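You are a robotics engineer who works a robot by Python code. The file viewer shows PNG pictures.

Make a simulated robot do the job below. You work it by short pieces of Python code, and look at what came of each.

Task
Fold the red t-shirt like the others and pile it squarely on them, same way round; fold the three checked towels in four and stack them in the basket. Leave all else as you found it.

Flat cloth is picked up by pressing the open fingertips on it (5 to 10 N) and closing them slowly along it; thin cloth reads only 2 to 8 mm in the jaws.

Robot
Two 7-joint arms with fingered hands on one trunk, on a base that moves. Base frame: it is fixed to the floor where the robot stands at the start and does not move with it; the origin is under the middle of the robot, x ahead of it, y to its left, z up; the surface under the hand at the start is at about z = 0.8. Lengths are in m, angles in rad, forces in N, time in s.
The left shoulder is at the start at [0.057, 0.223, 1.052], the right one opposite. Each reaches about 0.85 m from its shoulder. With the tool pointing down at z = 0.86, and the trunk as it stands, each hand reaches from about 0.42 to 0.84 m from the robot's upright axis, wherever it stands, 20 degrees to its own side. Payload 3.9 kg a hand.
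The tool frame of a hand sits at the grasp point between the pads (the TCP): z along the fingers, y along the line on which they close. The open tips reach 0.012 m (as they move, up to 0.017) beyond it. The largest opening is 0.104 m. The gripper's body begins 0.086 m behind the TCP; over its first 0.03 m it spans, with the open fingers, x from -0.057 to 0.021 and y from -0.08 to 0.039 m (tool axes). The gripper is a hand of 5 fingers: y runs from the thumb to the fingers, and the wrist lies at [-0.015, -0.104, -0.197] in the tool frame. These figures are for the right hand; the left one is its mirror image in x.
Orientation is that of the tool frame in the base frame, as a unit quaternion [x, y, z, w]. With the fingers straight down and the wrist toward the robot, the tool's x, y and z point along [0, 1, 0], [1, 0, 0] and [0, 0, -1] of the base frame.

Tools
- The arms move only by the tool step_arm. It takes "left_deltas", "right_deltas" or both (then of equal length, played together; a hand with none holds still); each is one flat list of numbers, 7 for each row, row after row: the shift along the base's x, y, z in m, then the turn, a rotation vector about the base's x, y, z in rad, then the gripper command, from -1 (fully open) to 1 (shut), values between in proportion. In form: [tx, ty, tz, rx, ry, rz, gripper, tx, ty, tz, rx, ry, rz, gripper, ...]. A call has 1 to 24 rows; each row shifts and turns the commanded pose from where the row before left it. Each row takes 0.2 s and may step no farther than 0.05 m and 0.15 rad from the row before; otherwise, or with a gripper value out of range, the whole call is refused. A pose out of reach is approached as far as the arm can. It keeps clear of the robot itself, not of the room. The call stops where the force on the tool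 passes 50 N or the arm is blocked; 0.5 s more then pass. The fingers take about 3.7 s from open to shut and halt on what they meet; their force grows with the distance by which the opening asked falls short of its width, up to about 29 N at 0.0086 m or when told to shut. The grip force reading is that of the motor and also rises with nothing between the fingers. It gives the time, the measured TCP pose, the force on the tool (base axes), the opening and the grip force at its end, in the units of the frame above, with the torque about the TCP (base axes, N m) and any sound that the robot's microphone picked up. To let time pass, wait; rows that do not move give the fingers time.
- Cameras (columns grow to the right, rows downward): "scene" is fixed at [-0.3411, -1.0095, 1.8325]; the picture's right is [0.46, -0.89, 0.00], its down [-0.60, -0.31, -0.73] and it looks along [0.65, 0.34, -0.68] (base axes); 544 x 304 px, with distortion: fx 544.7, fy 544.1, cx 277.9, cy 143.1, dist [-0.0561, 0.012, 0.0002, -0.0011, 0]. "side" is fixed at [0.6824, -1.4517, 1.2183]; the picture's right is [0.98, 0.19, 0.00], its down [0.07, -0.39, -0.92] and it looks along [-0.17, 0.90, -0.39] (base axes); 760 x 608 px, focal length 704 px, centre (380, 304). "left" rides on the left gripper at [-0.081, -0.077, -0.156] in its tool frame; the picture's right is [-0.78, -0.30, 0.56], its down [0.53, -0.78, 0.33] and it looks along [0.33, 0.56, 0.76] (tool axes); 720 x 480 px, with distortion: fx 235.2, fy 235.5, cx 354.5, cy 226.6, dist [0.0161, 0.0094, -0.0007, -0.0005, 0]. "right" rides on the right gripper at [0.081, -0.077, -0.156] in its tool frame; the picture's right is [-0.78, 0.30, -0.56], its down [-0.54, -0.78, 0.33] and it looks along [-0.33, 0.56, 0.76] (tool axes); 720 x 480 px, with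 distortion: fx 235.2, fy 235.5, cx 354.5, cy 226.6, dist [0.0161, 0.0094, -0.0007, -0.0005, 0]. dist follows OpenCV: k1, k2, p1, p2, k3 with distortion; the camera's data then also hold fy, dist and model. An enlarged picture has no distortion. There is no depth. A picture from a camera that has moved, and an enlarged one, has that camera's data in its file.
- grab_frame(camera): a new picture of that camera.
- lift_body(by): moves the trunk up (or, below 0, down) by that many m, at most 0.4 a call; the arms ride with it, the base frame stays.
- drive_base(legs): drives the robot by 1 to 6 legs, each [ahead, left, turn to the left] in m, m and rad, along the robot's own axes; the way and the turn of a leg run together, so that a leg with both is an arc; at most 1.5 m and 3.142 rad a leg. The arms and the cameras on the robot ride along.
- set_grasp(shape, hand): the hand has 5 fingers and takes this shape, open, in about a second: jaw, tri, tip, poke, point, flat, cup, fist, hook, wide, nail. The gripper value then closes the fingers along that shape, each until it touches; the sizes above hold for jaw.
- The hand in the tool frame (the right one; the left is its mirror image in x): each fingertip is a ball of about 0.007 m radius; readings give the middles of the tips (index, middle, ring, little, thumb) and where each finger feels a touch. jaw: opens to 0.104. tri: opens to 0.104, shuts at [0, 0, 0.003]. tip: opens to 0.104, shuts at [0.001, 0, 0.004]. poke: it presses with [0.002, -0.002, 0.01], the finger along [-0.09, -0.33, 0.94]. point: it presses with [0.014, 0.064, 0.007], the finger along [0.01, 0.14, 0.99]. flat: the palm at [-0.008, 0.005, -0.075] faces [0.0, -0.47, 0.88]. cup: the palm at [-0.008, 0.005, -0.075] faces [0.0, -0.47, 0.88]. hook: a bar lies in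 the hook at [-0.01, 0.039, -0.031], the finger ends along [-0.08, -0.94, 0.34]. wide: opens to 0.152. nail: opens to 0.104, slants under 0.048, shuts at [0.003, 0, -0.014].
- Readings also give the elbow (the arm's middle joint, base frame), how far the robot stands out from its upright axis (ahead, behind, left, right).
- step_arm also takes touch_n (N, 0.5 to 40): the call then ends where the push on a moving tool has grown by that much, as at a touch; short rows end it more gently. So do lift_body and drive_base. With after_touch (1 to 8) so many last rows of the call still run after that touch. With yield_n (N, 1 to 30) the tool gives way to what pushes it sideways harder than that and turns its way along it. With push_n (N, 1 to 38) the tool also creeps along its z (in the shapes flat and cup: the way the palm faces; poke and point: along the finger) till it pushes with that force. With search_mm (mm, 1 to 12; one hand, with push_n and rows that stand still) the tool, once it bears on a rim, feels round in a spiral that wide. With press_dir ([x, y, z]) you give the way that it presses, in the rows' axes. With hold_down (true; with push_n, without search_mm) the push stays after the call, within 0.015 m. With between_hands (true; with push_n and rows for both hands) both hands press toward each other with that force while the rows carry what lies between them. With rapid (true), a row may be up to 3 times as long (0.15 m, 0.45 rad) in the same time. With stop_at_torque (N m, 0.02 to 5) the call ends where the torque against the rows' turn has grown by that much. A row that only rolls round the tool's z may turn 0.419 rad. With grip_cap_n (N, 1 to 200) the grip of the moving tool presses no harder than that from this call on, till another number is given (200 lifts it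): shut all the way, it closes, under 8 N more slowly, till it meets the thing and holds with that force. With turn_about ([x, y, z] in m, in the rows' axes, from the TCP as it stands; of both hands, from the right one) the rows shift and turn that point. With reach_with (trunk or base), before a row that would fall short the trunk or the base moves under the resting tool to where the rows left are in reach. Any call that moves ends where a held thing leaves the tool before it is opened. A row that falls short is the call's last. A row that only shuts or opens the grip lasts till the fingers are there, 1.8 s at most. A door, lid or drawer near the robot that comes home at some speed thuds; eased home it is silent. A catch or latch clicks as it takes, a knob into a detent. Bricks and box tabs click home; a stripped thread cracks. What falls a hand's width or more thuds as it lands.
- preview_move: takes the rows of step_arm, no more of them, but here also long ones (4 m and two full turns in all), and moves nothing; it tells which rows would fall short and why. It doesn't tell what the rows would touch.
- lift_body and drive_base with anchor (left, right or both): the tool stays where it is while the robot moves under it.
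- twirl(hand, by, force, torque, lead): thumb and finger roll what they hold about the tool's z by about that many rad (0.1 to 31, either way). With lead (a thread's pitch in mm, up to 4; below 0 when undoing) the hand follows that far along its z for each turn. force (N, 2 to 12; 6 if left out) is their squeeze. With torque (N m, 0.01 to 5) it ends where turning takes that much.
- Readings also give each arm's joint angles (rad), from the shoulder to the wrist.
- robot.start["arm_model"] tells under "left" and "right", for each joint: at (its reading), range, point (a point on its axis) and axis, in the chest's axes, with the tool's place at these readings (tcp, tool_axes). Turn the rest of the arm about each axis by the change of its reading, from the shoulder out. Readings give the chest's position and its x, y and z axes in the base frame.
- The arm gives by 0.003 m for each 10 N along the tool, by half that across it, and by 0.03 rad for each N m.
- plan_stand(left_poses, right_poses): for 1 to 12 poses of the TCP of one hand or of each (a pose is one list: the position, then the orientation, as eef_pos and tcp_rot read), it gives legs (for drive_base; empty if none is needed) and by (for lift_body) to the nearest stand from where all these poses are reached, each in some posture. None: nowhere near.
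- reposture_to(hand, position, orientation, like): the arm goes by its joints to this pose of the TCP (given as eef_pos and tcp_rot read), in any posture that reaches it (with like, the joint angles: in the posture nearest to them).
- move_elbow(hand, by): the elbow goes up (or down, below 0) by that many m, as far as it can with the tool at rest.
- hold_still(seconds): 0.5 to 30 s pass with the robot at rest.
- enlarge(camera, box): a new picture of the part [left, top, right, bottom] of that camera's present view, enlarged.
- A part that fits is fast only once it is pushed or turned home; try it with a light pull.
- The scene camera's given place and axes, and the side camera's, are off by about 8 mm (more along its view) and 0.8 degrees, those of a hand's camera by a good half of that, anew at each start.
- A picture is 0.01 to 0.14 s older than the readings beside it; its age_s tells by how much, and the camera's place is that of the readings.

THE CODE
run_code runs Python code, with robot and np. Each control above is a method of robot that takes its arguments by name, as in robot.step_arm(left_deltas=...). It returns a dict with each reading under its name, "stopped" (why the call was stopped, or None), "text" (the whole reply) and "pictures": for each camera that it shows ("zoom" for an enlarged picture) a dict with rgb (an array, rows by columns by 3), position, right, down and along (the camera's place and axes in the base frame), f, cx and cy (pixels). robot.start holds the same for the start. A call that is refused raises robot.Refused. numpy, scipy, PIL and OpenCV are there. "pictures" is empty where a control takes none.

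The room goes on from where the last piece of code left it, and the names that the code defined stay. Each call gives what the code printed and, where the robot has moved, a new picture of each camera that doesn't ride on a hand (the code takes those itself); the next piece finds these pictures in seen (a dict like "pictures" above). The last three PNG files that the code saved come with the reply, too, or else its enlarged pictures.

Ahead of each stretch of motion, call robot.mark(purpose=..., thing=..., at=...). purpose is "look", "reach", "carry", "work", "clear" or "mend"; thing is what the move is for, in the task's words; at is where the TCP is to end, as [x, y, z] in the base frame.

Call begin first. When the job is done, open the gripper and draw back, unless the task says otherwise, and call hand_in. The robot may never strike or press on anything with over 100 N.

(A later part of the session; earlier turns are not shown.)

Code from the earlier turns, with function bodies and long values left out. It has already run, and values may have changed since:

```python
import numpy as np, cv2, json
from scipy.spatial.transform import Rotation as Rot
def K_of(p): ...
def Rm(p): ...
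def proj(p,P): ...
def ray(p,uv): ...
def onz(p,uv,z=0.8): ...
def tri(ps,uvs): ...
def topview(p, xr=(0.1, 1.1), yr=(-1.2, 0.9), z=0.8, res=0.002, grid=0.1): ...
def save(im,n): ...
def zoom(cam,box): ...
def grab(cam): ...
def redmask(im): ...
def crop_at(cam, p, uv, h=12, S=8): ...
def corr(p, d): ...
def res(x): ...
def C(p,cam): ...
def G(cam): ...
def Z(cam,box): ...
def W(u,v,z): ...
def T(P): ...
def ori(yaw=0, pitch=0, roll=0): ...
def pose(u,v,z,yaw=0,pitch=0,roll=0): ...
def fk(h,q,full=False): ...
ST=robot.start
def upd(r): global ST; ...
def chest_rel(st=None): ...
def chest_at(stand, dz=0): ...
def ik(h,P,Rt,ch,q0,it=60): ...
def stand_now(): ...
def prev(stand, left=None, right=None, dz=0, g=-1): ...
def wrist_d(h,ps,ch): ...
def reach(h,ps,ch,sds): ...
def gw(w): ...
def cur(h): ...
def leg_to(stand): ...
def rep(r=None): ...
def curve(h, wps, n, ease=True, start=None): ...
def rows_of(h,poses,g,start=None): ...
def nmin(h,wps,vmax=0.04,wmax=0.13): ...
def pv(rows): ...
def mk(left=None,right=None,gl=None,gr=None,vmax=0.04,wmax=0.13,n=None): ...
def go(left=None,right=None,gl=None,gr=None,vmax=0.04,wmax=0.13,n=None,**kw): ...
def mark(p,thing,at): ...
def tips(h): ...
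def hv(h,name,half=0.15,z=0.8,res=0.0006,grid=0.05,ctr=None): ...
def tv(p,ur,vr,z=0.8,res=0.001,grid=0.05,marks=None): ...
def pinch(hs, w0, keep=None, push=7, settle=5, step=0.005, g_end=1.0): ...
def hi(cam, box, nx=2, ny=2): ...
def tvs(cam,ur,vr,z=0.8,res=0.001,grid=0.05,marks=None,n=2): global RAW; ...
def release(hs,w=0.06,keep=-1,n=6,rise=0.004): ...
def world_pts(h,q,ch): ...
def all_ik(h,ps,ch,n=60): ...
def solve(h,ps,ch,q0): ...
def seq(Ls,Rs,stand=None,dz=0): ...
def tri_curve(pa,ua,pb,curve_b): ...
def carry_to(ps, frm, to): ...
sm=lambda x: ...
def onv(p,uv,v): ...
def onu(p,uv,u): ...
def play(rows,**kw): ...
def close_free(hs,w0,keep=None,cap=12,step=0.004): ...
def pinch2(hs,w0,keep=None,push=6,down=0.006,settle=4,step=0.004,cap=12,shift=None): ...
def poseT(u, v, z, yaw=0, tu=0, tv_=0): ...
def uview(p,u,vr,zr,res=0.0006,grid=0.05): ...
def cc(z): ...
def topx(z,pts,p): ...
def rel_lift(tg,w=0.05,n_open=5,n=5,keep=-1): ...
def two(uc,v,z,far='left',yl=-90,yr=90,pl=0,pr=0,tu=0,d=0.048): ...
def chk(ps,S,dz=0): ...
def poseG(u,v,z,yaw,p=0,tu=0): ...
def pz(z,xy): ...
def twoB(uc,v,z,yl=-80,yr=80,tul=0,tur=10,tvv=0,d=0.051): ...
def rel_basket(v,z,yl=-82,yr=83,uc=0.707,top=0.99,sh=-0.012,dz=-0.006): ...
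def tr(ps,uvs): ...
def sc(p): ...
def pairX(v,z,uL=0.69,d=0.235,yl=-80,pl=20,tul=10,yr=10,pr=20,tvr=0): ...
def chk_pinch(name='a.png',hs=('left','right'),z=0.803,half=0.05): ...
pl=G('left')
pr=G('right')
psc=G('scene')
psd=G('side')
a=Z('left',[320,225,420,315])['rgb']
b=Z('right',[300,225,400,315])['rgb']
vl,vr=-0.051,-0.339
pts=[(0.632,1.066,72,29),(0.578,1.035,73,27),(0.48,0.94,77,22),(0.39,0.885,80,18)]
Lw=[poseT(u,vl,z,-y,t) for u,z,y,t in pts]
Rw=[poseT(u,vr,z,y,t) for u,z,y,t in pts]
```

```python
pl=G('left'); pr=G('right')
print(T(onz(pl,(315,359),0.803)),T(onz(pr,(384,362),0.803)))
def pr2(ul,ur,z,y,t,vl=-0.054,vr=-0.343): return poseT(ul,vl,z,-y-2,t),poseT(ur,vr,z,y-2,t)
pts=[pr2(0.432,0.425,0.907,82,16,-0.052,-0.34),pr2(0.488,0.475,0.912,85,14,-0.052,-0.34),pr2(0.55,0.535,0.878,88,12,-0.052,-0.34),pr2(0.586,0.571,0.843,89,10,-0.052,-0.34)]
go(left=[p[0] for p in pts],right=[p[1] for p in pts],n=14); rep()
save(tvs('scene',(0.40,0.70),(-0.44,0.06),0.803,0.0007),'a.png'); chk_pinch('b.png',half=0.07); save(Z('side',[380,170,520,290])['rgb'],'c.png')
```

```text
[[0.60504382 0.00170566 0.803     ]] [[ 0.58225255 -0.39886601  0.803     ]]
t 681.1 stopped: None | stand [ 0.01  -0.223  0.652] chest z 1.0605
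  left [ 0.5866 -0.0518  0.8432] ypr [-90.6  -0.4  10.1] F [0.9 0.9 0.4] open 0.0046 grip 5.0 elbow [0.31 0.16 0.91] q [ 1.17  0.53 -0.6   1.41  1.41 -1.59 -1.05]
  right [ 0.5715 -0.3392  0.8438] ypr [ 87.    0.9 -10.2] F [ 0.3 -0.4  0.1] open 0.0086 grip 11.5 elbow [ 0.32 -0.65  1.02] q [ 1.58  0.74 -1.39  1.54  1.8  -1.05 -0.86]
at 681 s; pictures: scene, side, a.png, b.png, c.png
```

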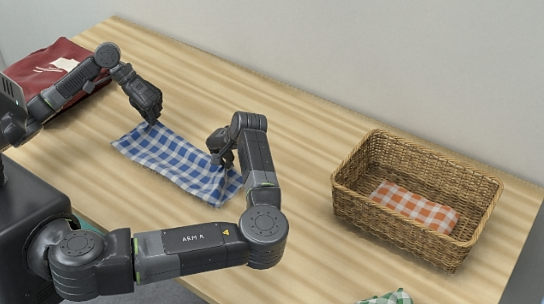

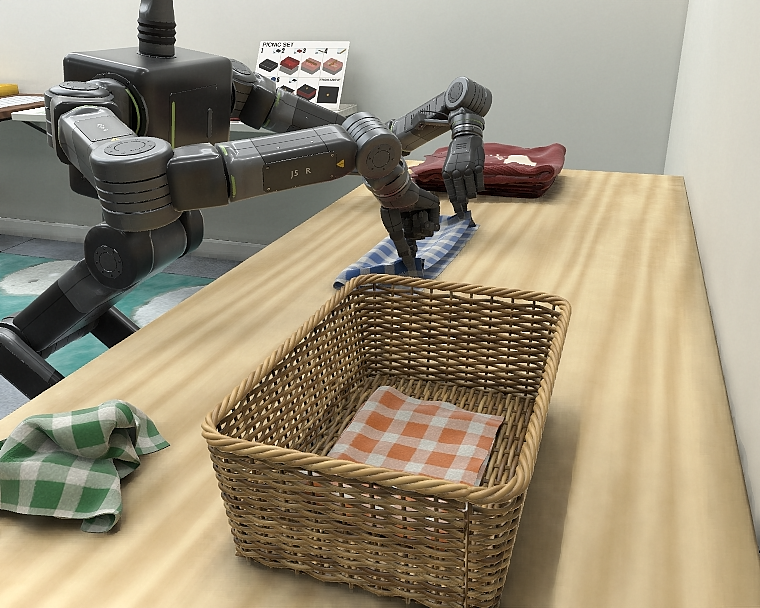

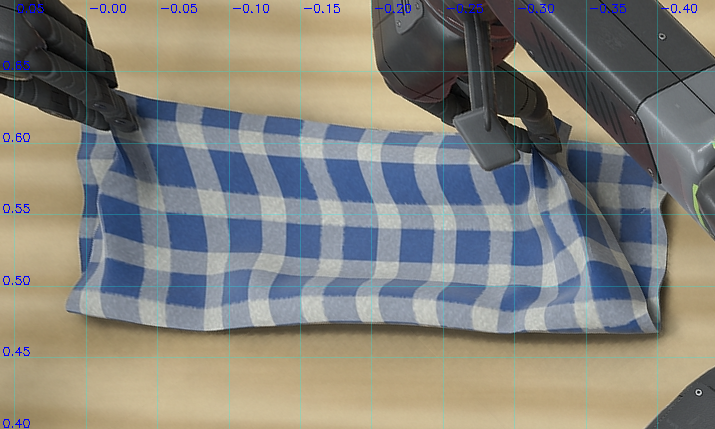

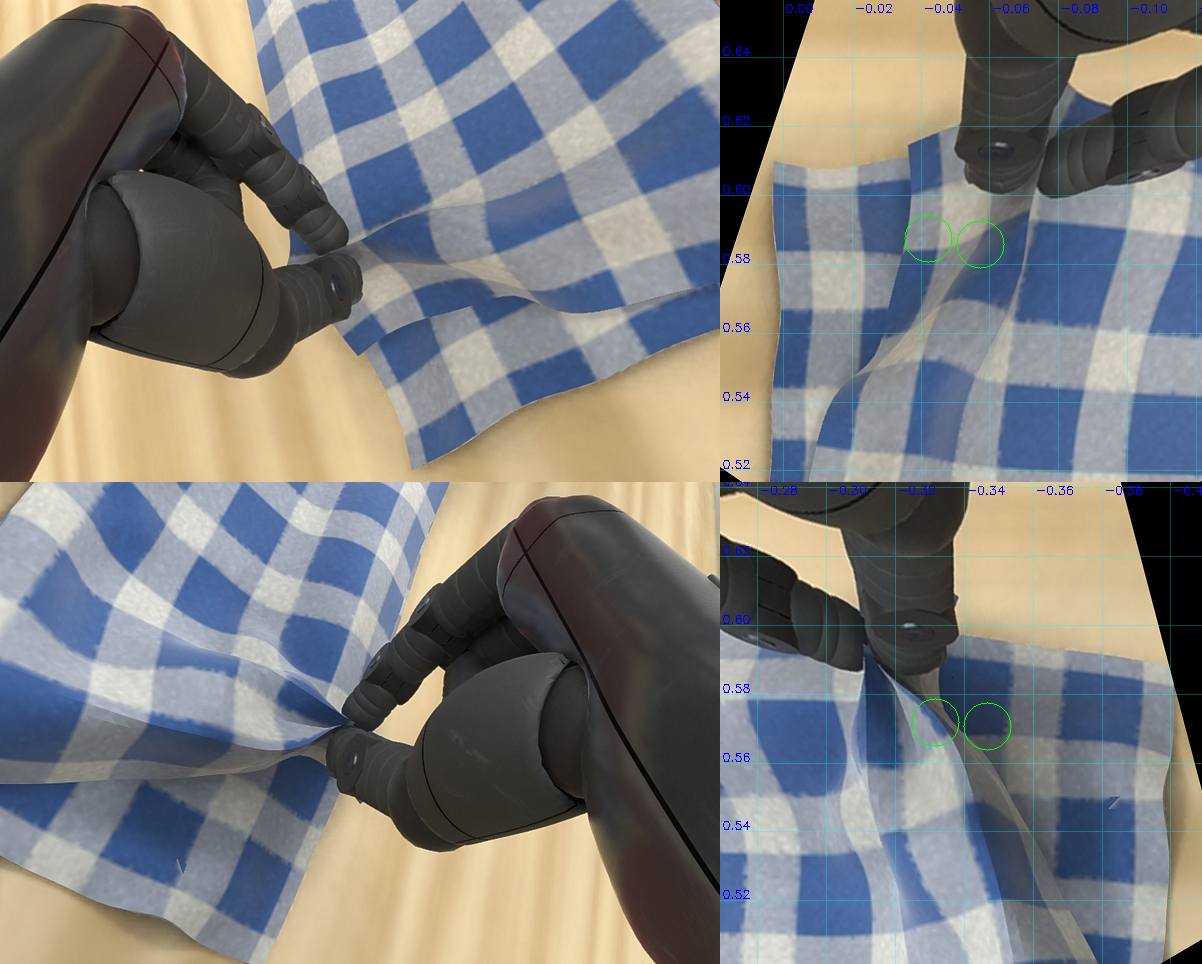

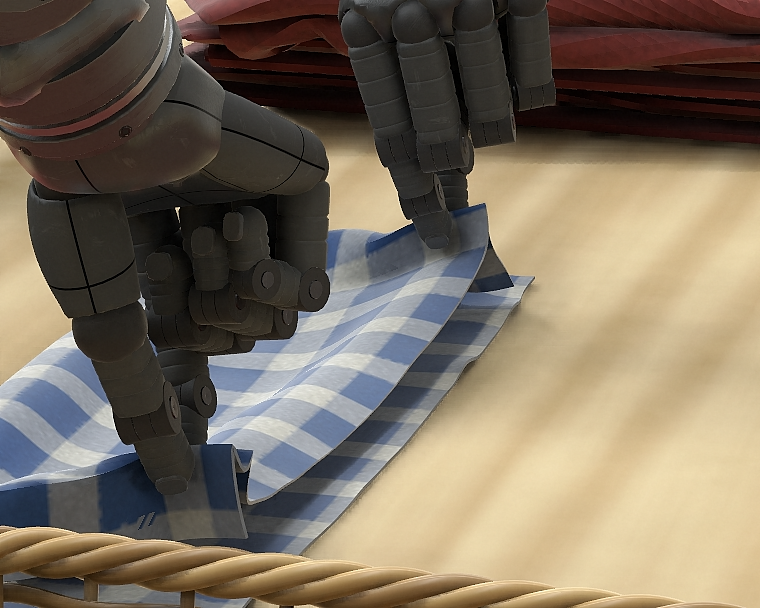

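```python
go(left=[poseT(0.590,-0.054,0.821,-91,8)],right=[pose(0.579,-0.337,0.821,87,0,-7)],n=5); rep()
def stroke_release(amt,dz=0.006,n=9):
    rows={}
    for h in amt:
        y=Rot.from_quat(ST[h+'_tcp_rot']).apply([0,1,0]); y[2]=0; y/=np.linalg.norm(y)
        a=[[0,0,-dz/2,0,0,0,1],[0,0,-dz/2,0,0,0,1],[0,0,0,0,0,0,gw(0.013)]]
        for w in np.linspace(0.013,0.013+amt[h],n+1)[1:]:
            a.append(list(-y*amt[h]/2/n)+[0,0,0,gw(w)])
        a.append([0,0,0,0,0,0,gw(0.013+amt[h])])
        rows[h]=np.array(a,float)
    play(rows); rep()
mark('clear','blue checked towel',poseT(0.59,-0.06,0.87,-90))
stroke_release({'left':0.030,'right':0.038})
save(tvs('scene',(0.40,0.70),(-0.44,0.06),0.803,0.0007),'a.png'); chk_pinch('b.png',half=0.07); save(Z('side',[380,170,520,290])['rgb'],'c.png')
```

```text
t 682.8 stopped: None | stand [ 0.01  -0.223  0.652] chest z 1.0605
  left [ 0.5897 -0.0535  0.8213] ypr [-91.2  -0.2   8.2] F [0.5 0.9 0.6] open 0.0046 grip 4.9 elbow [0.31 0.15 0.91] q [ 1.15  0.51 -0.62  1.35  1.41 -1.58 -1.09]
  right [ 0.5792 -0.3368  0.8204] ypr [87.2 -0.3 -7.2] F [ 0.3 -0.6  0.2] open 0.0086 grip 10.5 elbow [ 0.33 -0.63  1.01] q [ 1.55  0.68 -1.4   1.44  1.82 -1.09 -0.9 ]
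t 686.3 stopped: None | stand [ 0.01  -0.223  0.652] chest z 1.0602
  left [ 0.5912 -0.0388  0.8147] ypr [-91.2  -0.1   8. ] F [0.6 1.1 1. ] open 0.0426 grip 0.0 elbow [0.31 0.16 0.91] q [ 1.14  0.53 -0.61  1.33  1.42 -1.58 -1.13]
  right [ 0.5782 -0.3567  0.8145] ypr [87.2 -0.4 -7.1] F [ 0.2 -0.3  0. ] open 0.0495 grip 0.1 elbow [ 0.32 -0.64  1.01] q [ 1.55  0.72 -1.41  1.44  1.85 -1.09 -0.95]
at 686 s; pictures: scene, side, a.png, b.png, c.png
```

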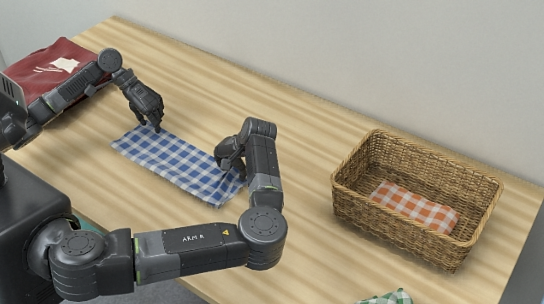

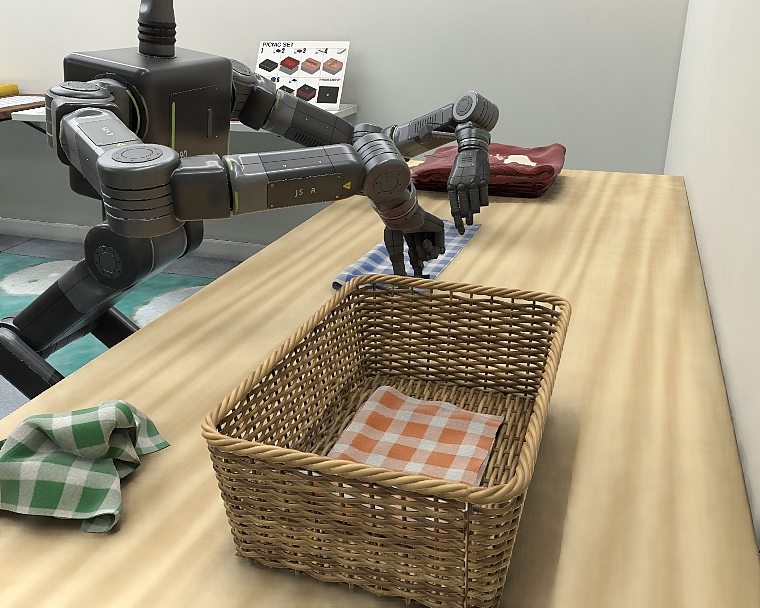

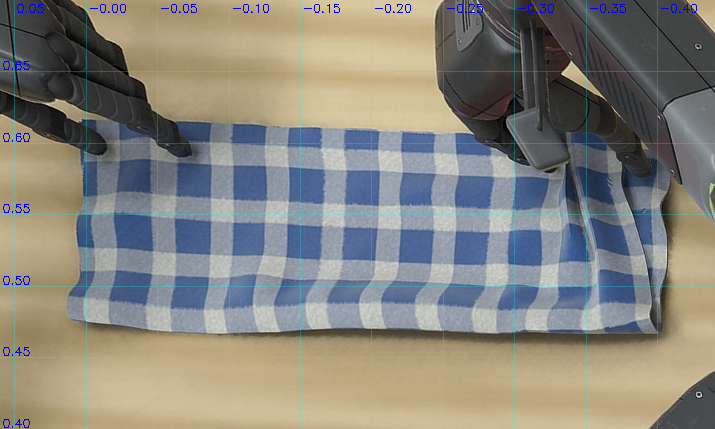

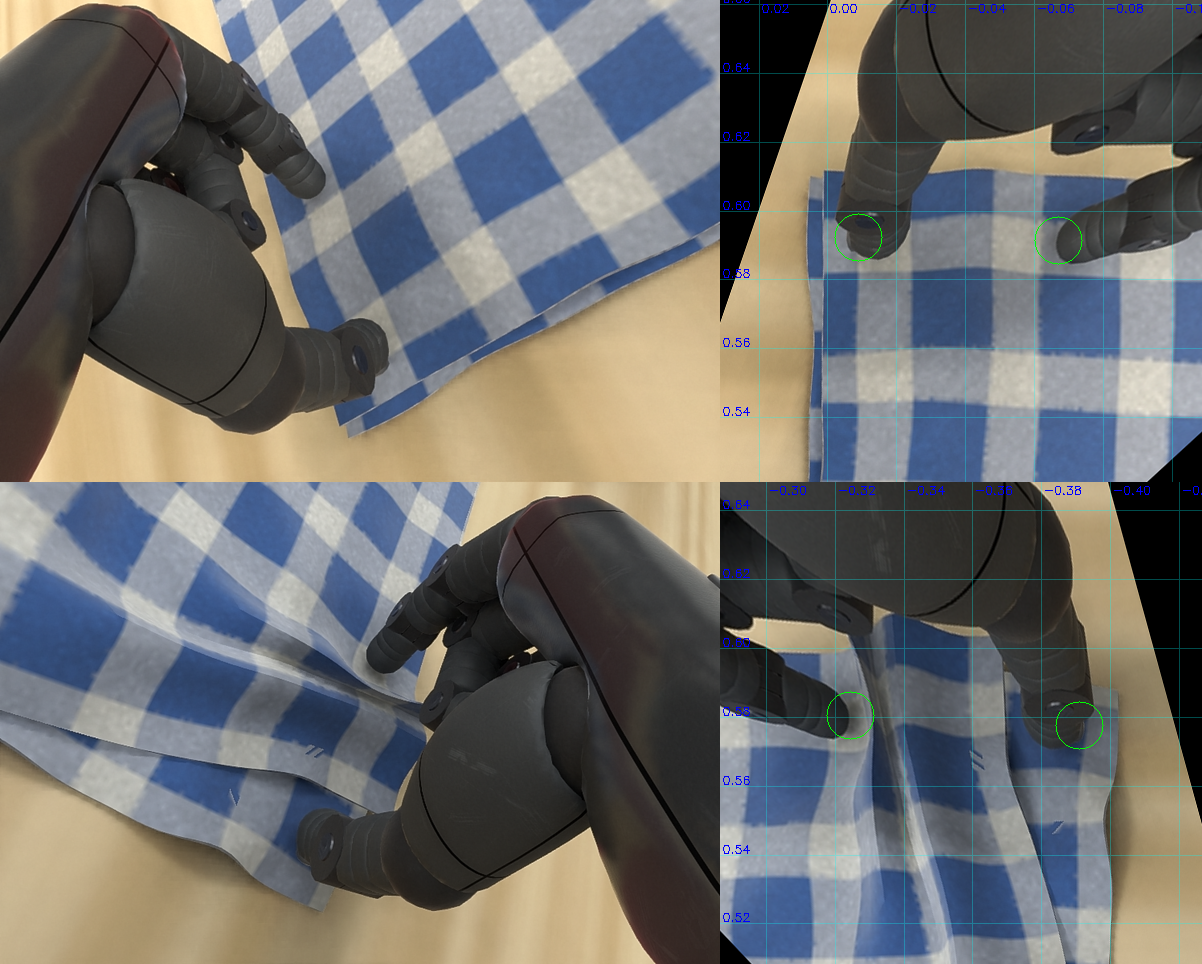

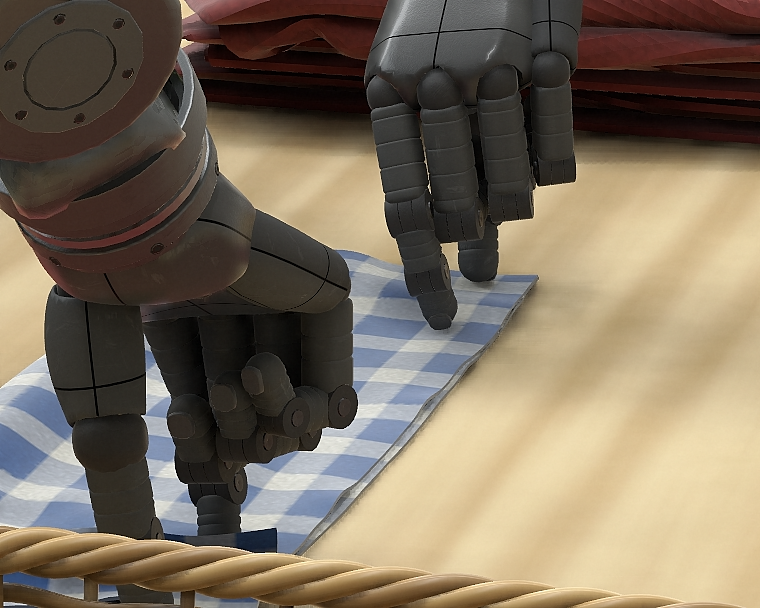

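```python
mark('work','blue checked towel',pose(0.583,-0.357,0.813,87,0,-5))
go(right=[pose(0.579,-0.355,0.826,87,0,-6),pose(0.583,-0.3405,0.824,87,0.5,-5)],gr=gw(0.022),n=6); rep()
chk_pinch('b.png',hs=('right',),half=0.07,z=0.806)
```

```text
t 688.0 stopped: None | stand [ 0.01  -0.223  0.652] chest z 1.0602
  left [ 0.591  -0.0391  0.8147] ypr [-91.2  -0.1   8. ] F [0.3 1.2 1. ] open 0.0426 grip 0.1 elbow [0.31 0.16 0.91] q [ 1.14  0.53 -0.61  1.33  1.42 -1.58 -1.13]
  right [ 0.5828 -0.3402  0.8242] ypr [87.2  0.5 -4.6] F [ 0.2 -0.5 -0.1] open 0.0248 grip 0.1 elbow [ 0.33 -0.63  1.01] q [ 1.56  0.66 -1.39  1.38  1.88 -1.13 -0.94]
at 688 s; pictures: scene, side, b.png
```

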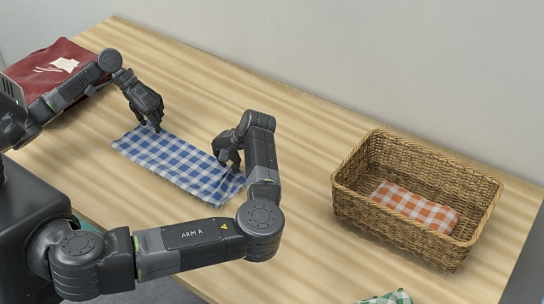

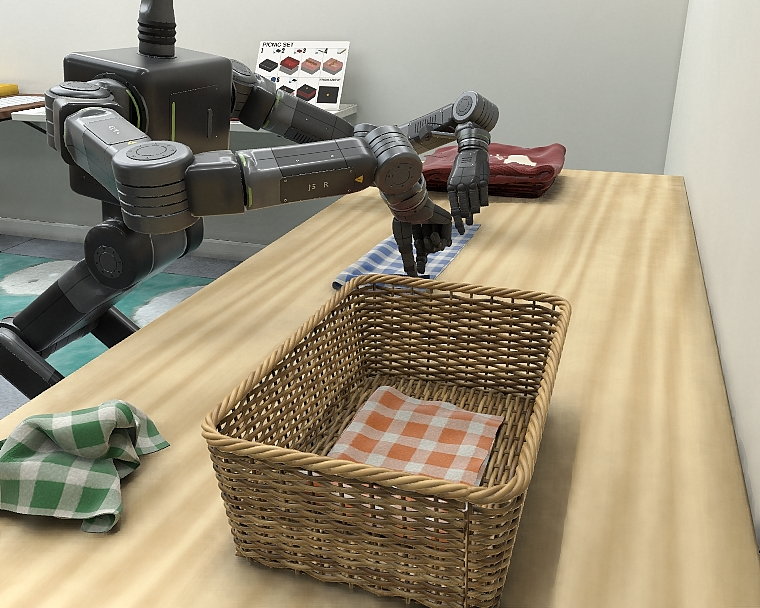

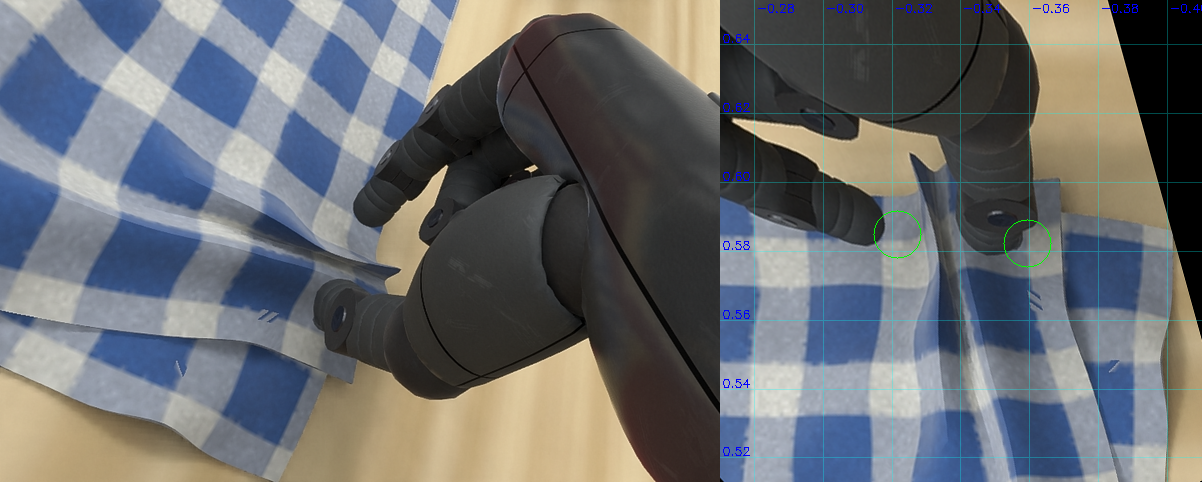

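```python
a=np.tile([0,0,0,0,0,0,gw(0.024)],(5,1)).astype(float); a[:2,2]=-0.0047
play({'right':a},push_n=3,hold_down=True); rep()
y=Rot.from_quat(ST['right_tcp_rot']).apply([0,1,0]); y[2]=0; y/=np.linalg.norm(y)
n=9; amt=0.031
a=[list(-y*amt/2/n)+[0,0,0,gw(w)] for w in np.linspace(0.024,0.024+amt,n+1)[1:]]+[[0,0,0,0,0,0,gw(0.024+amt)]]
play({'right':np.array(a,float)}); rep()
chk_pinch('b.png',hs=('right',),half=0.07,z=0.806)
```

```text
t 689.5 stopped: None | stand [ 0.01  -0.223  0.652] chest z 1.0602
  left [ 0.5909 -0.0391  0.8147] ypr [-91.2  -0.1   8. ] F [0.8 1.4 1. ] open 0.0426 grip 0.0 elbow [0.31 0.16 0.91] q [ 1.14  0.53 -0.61  1.33  1.42 -1.58 -1.13]
  right [ 0.5827 -0.3401  0.8121] ypr [87.2  0.6 -4.7] F [ 0.2 -1.3  3.3] open 0.0198 grip 3.2 elbow [ 0.33 -0.63  1.  ] q [ 1.54  0.66 -1.39  1.38  1.87 -1.11 -0.95]
t 692.0 stopped: None | stand [ 0.01  -0.223  0.537] chest z 1.0603
  left [ 0.5907 -0.0393  0.8148] ypr [-91.2  -0.2   8.2] F [0.9 1.3 0.9] open 0.0426 grip 0.0 elbow [0.31 0.16 0.91] q [ 1.14  0.53 -0.61  1.33  1.42 -1.58 -1.13]
  right [ 0.5826 -0.3559  0.8134] ypr [87.2  0.3 -4.8] F [ 0.3 -1.7  5.8] open 0.0459 grip 5.6 elbow [ 0.33 -0.63  1.  ] q [ 1.53  0.69 -1.38  1.38  1.88 -1.13 -0.98]
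at 692 s; pictures: scene, side, b.png
```

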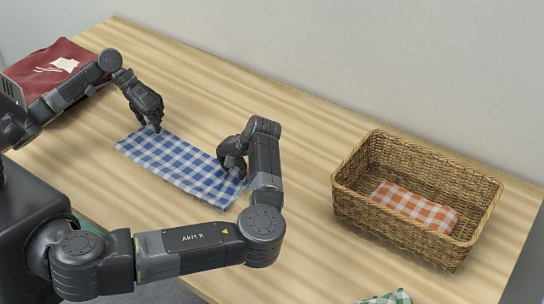

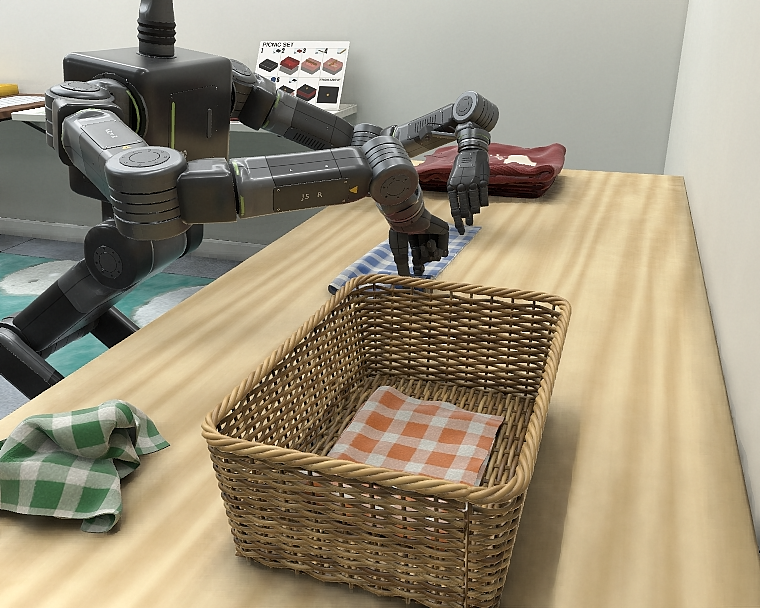

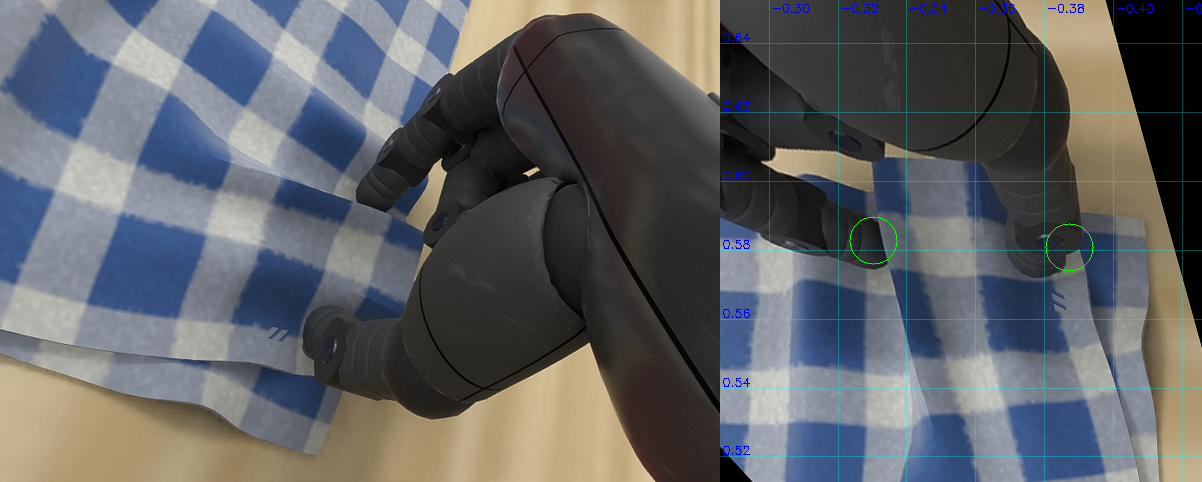

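```python
Lw=[poseT(0.59,-0.042,0.84,-91,7),poseT(0.59,-0.09,0.872,-88,3)]
Rw=[pose(0.582,-0.357,0.84,87,0,-6),poseT(0.55,-0.335,0.875,87,8)]
mark('reach','blue checked towel',poseT(0.58,-0.22,0.813,-85))
go(left=Lw,right=Rw,gl=gw(0.055),gr=gw(0.055),n=6); rep()
save(tvs('scene',(0.40,0.70),(-0.47,0.04),0.805,0.0007),'a.png'); hv('left','b.png',half=0.1,z=0.805,res=0.0004,ctr=(0.55,-0.07)); hv('right','c.png',half=0.1,z=0.805,res=0.0004,ctr=(0.54,-0.36))
```

```text
t 694.0 stopped: None | stand [ 0.01  -0.223  0.652] chest z 1.0611
  left [ 0.5902 -0.0902  0.8718] ypr [-88.2   0.2   3. ] F [1.  0.9 0.4] open 0.0528 grip 0.1 elbow [0.34 0.13 0.94] q [ 1.28  0.42 -0.63  1.29  1.42 -1.66 -0.91]
  right [ 0.5498 -0.335   0.8731] ypr [86.8  0.6 -7.7] F [ 0.5 -0.3  0. ] open 0.0558 grip 0.0 elbow [ 0.32 -0.65  1.03] q [ 1.63  0.75 -1.37  1.61  1.83 -1.12 -0.77]
at 694 s; pictures: scene, side, a.png, b.png, c.png
```

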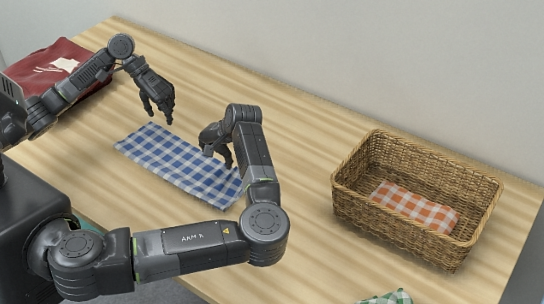

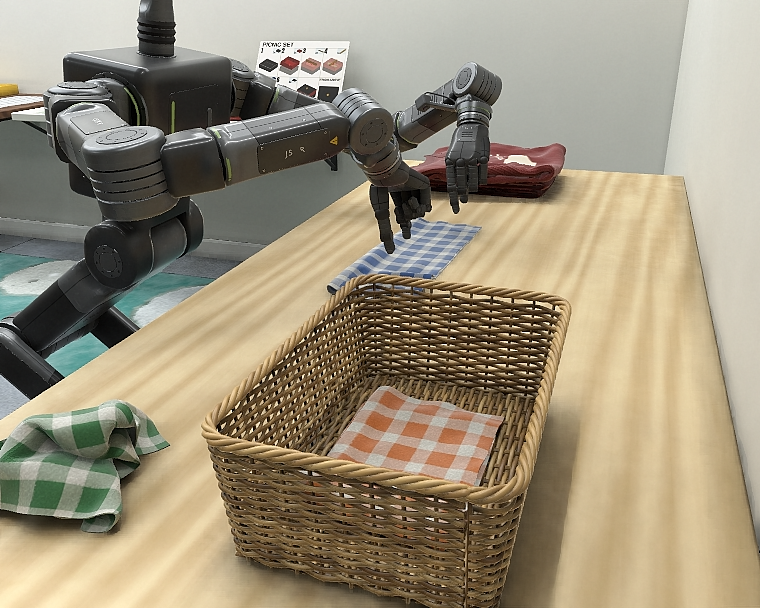

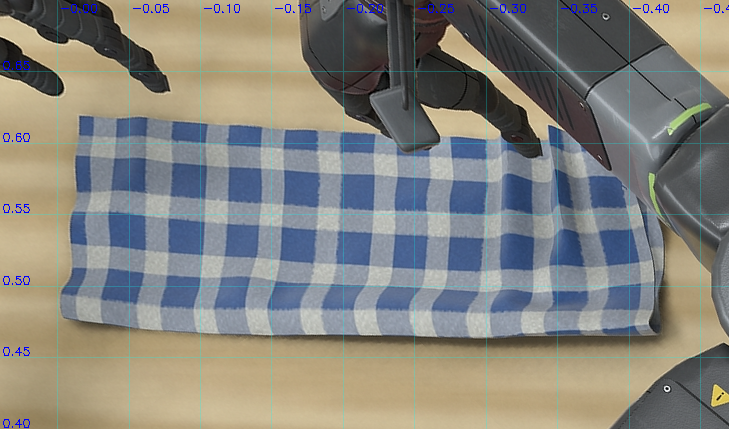

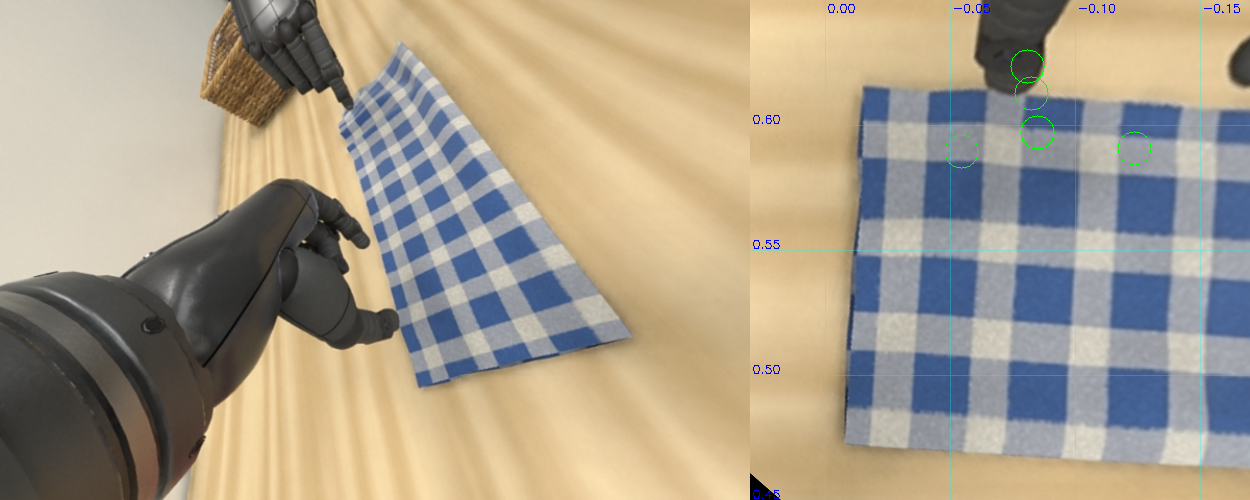

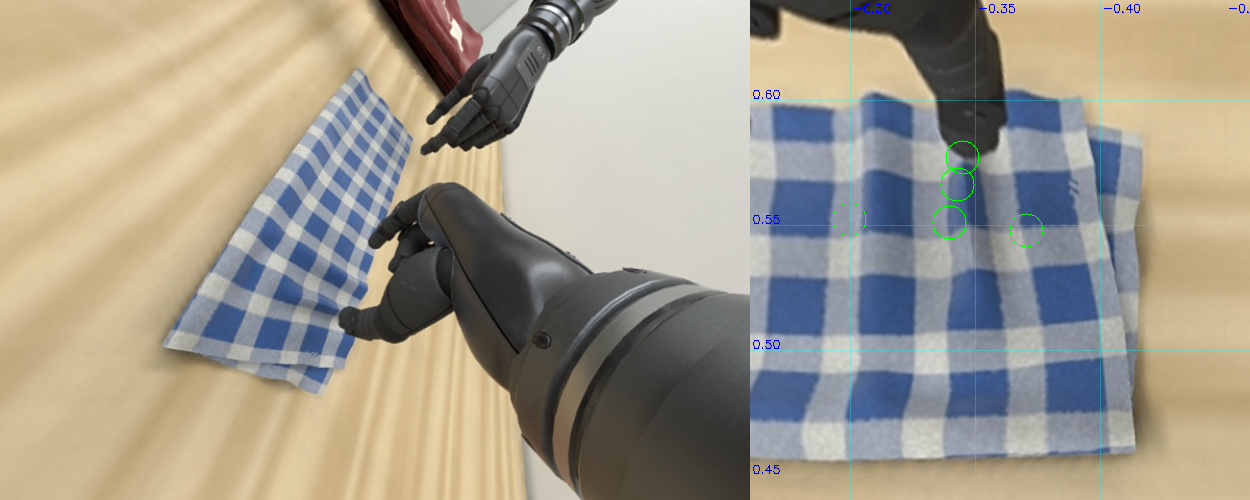

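```python
L2=pose(0.583,-0.207,0.828,-88,0,0); R2=pose(0.485,-0.202,0.831,86,0,-10)
go(left=[poseT(0.588,-0.16,0.865,-88,1),L2],right=[poseT(0.50,-0.26,0.87,86,9),R2],gl=gw(0.06),gr=gw(0.06),n=8); rep()
chk_pinch('b.png',half=0.06,z=0.806)
```

```text
t 696.2 stopped: None | stand [ 0.01  -0.223  0.652] chest z 1.0618
  left [ 0.583  -0.2069  0.8278] ypr [-87.9   0.1  -0.1] F [0.8 0.8 0.8] open 0.0597 grip 0.0 elbow [0.36 0.06 0.92] q [ 1.25  0.2  -0.74  1.21  1.3  -1.54 -0.8 ]
  right [ 0.4852 -0.202   0.8308] ypr [ 86.3  -0.1 -10.5] F [ 0.3 -0.5  0. ] open 0.0601 grip 0.0 elbow [ 0.35 -0.59  1.02] q [ 1.61  0.53 -1.5   1.83  1.44 -0.94 -0.26]
at 696 s; pictures: scene, side, b.png
```

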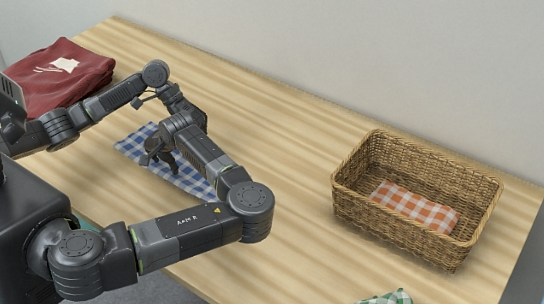

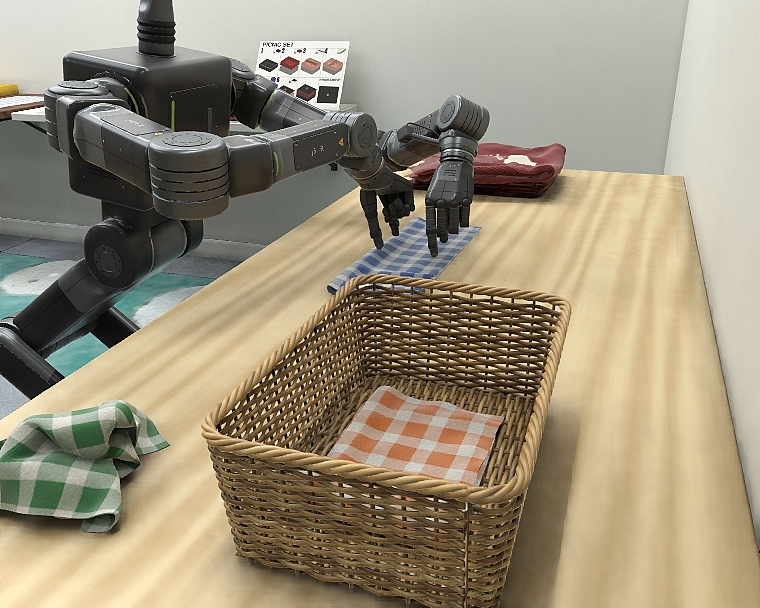

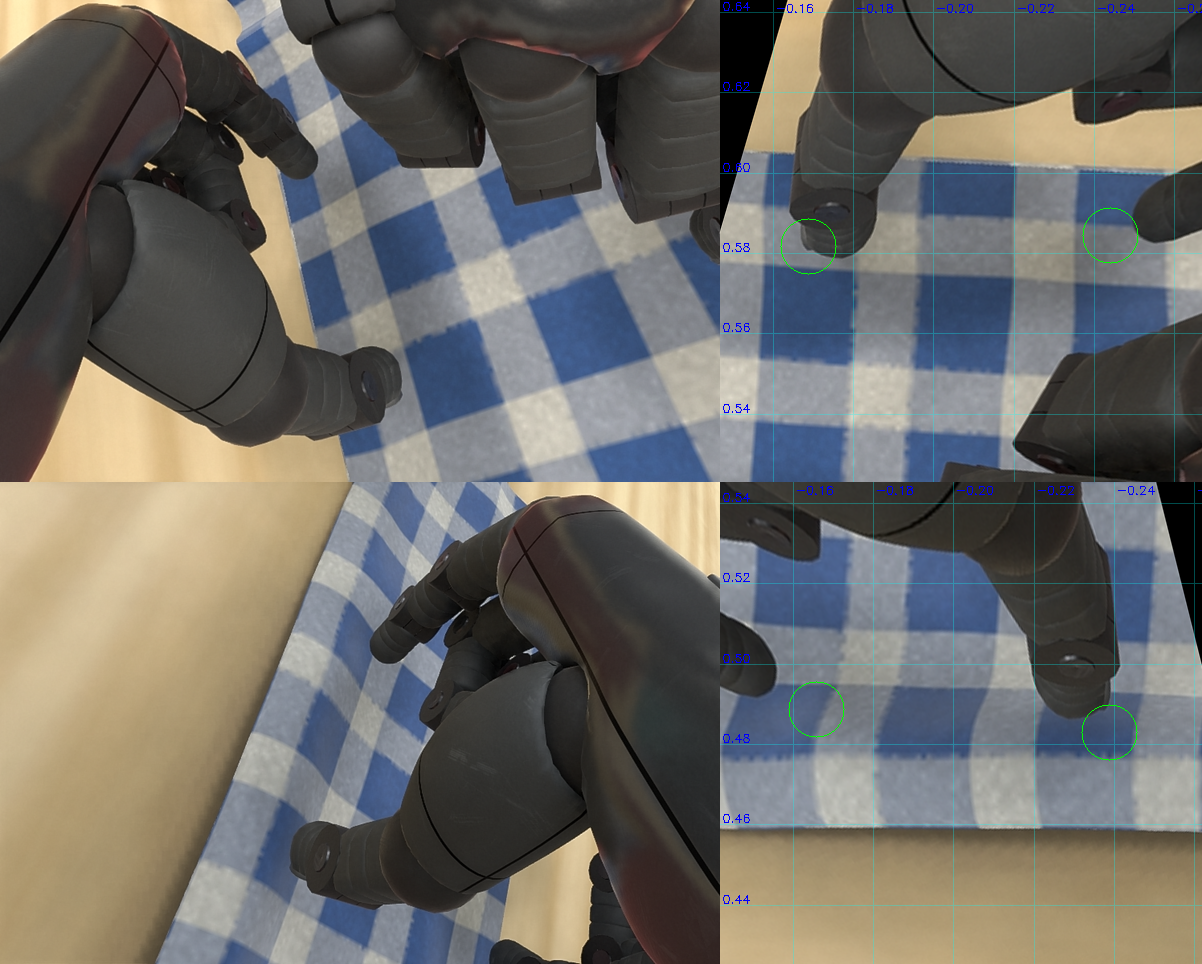

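```python
mark('work','blue checked towel',pose(0.582,-0.207,0.813,-88))
pinch2(('left','right'),{'left':0.06,'right':0.06},{},push=7,down={'left':0.012,'right':0.015},cap=9,shift={'left':(-0.001,0),'right':(-0.006,0)})
save(Z('left',[250,150,520,360])['rgb'],'b.png'); save(Z('right',[220,150,490,360])['rgb'],'c.png')
save(Z('side',[320,170,500,300])['rgb'],'a.png')
```

```text
t 697.6 stopped: None | stand [ 0.01  -0.223  0.652] chest z 1.0619
  left [ 0.5822 -0.2073  0.8129] ypr [-87.9   0.3   0.1] F [-0.   0.9  8.2] open 0.0597 grip 0.0 elbow [0.35 0.06 0.91] q [ 1.23  0.2  -0.74  1.2   1.29 -1.52 -0.82]
  right [ 0.4803 -0.2019  0.8124] ypr [ 86.2  -0.  -10.7] F [ 1.  -1.1  8.6] open 0.0597 grip 0.2 elbow [ 0.35 -0.59  1.01] q [ 1.57  0.53 -1.52  1.84  1.39 -0.92 -0.25]
   right_touch [[0.0033, 0.04, 0.0118], None, None, None, None]
t 704.4 stopped: None | stand [ 0.01  -0.223  0.652] chest z 1.0619
  left [ 0.5814 -0.207   0.8124] ypr [-87.9   0.3   0.1] F [-0.5  1.5  7.3] open 0.0102 grip 8.9 elbow [0.35 0.06 0.91] q [ 1.22  0.2  -0.74  1.21  1.29 -1.52 -0.82]
  right [ 0.4802 -0.2008  0.812 ] ypr [ 86.3   0.1 -10.7] F [1.  0.6 6.6] open 0.0116 grip 9.0 elbow [ 0.35 -0.59  1.01] q [ 1.56  0.53 -1.51  1.84  1.39 -0.91 -0.25]
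at 704 s; pictures: scene, side, b.png, c.png, a.png
```

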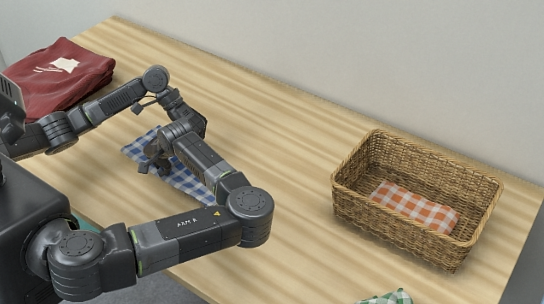

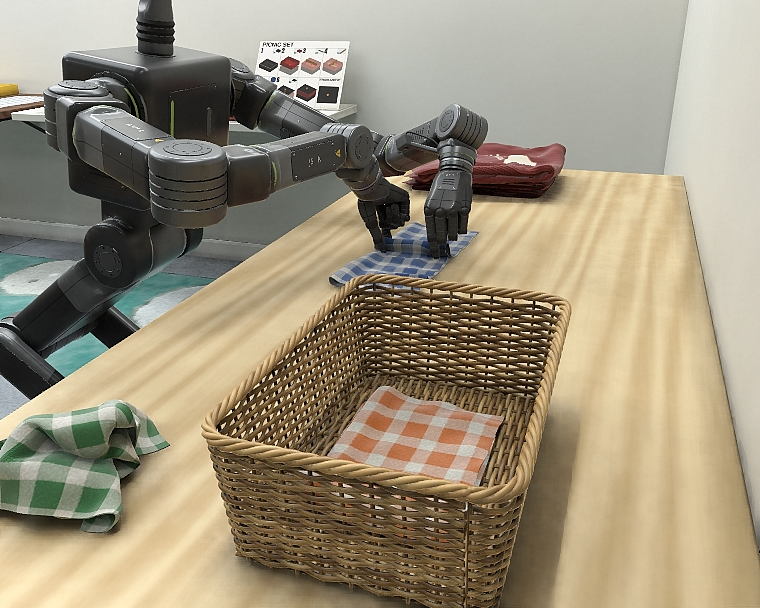

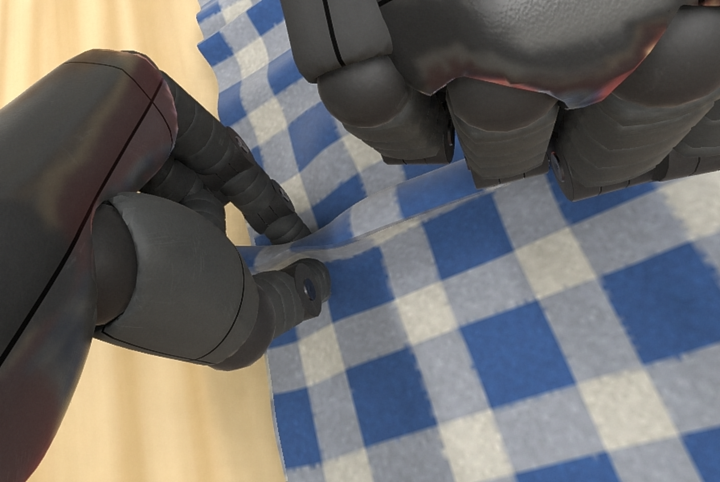

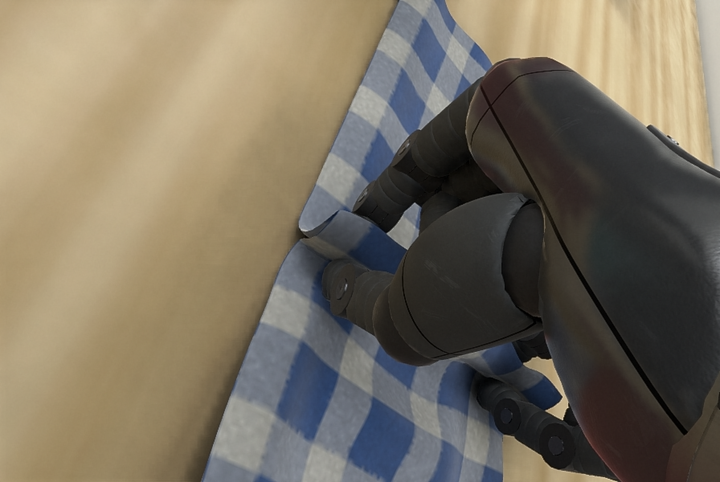

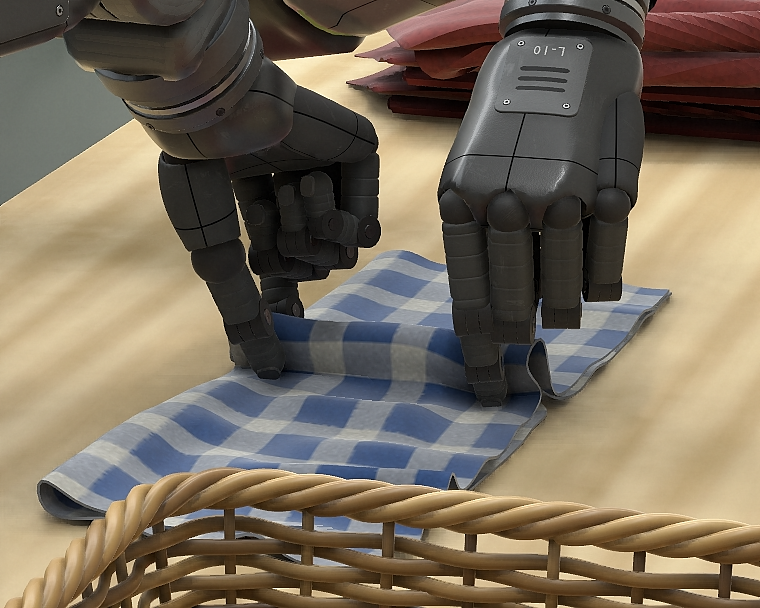

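```python
Lw=[pose(0.582,-0.207,0.86,-88),pose(0.582,-0.207,0.94,-87),poseT(0.595,-0.207,1.04,-85,3),poseT(0.632,-0.208,1.145,-83,8)]
Rw=[pose(0.480,-0.201,0.86,86,0,-10.5),pose(0.480,-0.202,0.94,86,0,-10.5),poseT(0.493,-0.204,1.04,85,11),poseT(0.530,-0.207,1.145,84,14)]
mark('carry','blue checked towel',Lw[-1])
go(left=Lw,right=Rw,n=20); rep()
save(Z('side',[320,0,600,300])['rgb'],'a.png'); save(np.hstack([G('left')['rgb'],G('right')['rgb']]),'b.png')
```

```text
t 709.0 stopped: None | stand [ 0.01  -0.223  0.652] chest z 1.0614
  left [ 0.6335 -0.208   1.142 ] ypr [-83.3   0.5   7.7] F [0.5 0.7 0.7] open 0.0096 grip 9.1 elbow [ 0.37 -0.02  1.18] q [ 2.07 -0.02 -0.82  0.45  1.5  -1.69 -0.9 ]
  right [ 0.5309 -0.2087  1.1406] ypr [ 83.8   1.2 -13.7] F [ 0.5 -0.5 -0.3] open 0.0096 grip 4.0 elbow [ 0.36 -0.53  1.17] q [ 2.09  0.34 -1.19  1.32  1.84 -1.42 -0.41]
at 710 s; pictures: scene, side, a.png, b.png
```

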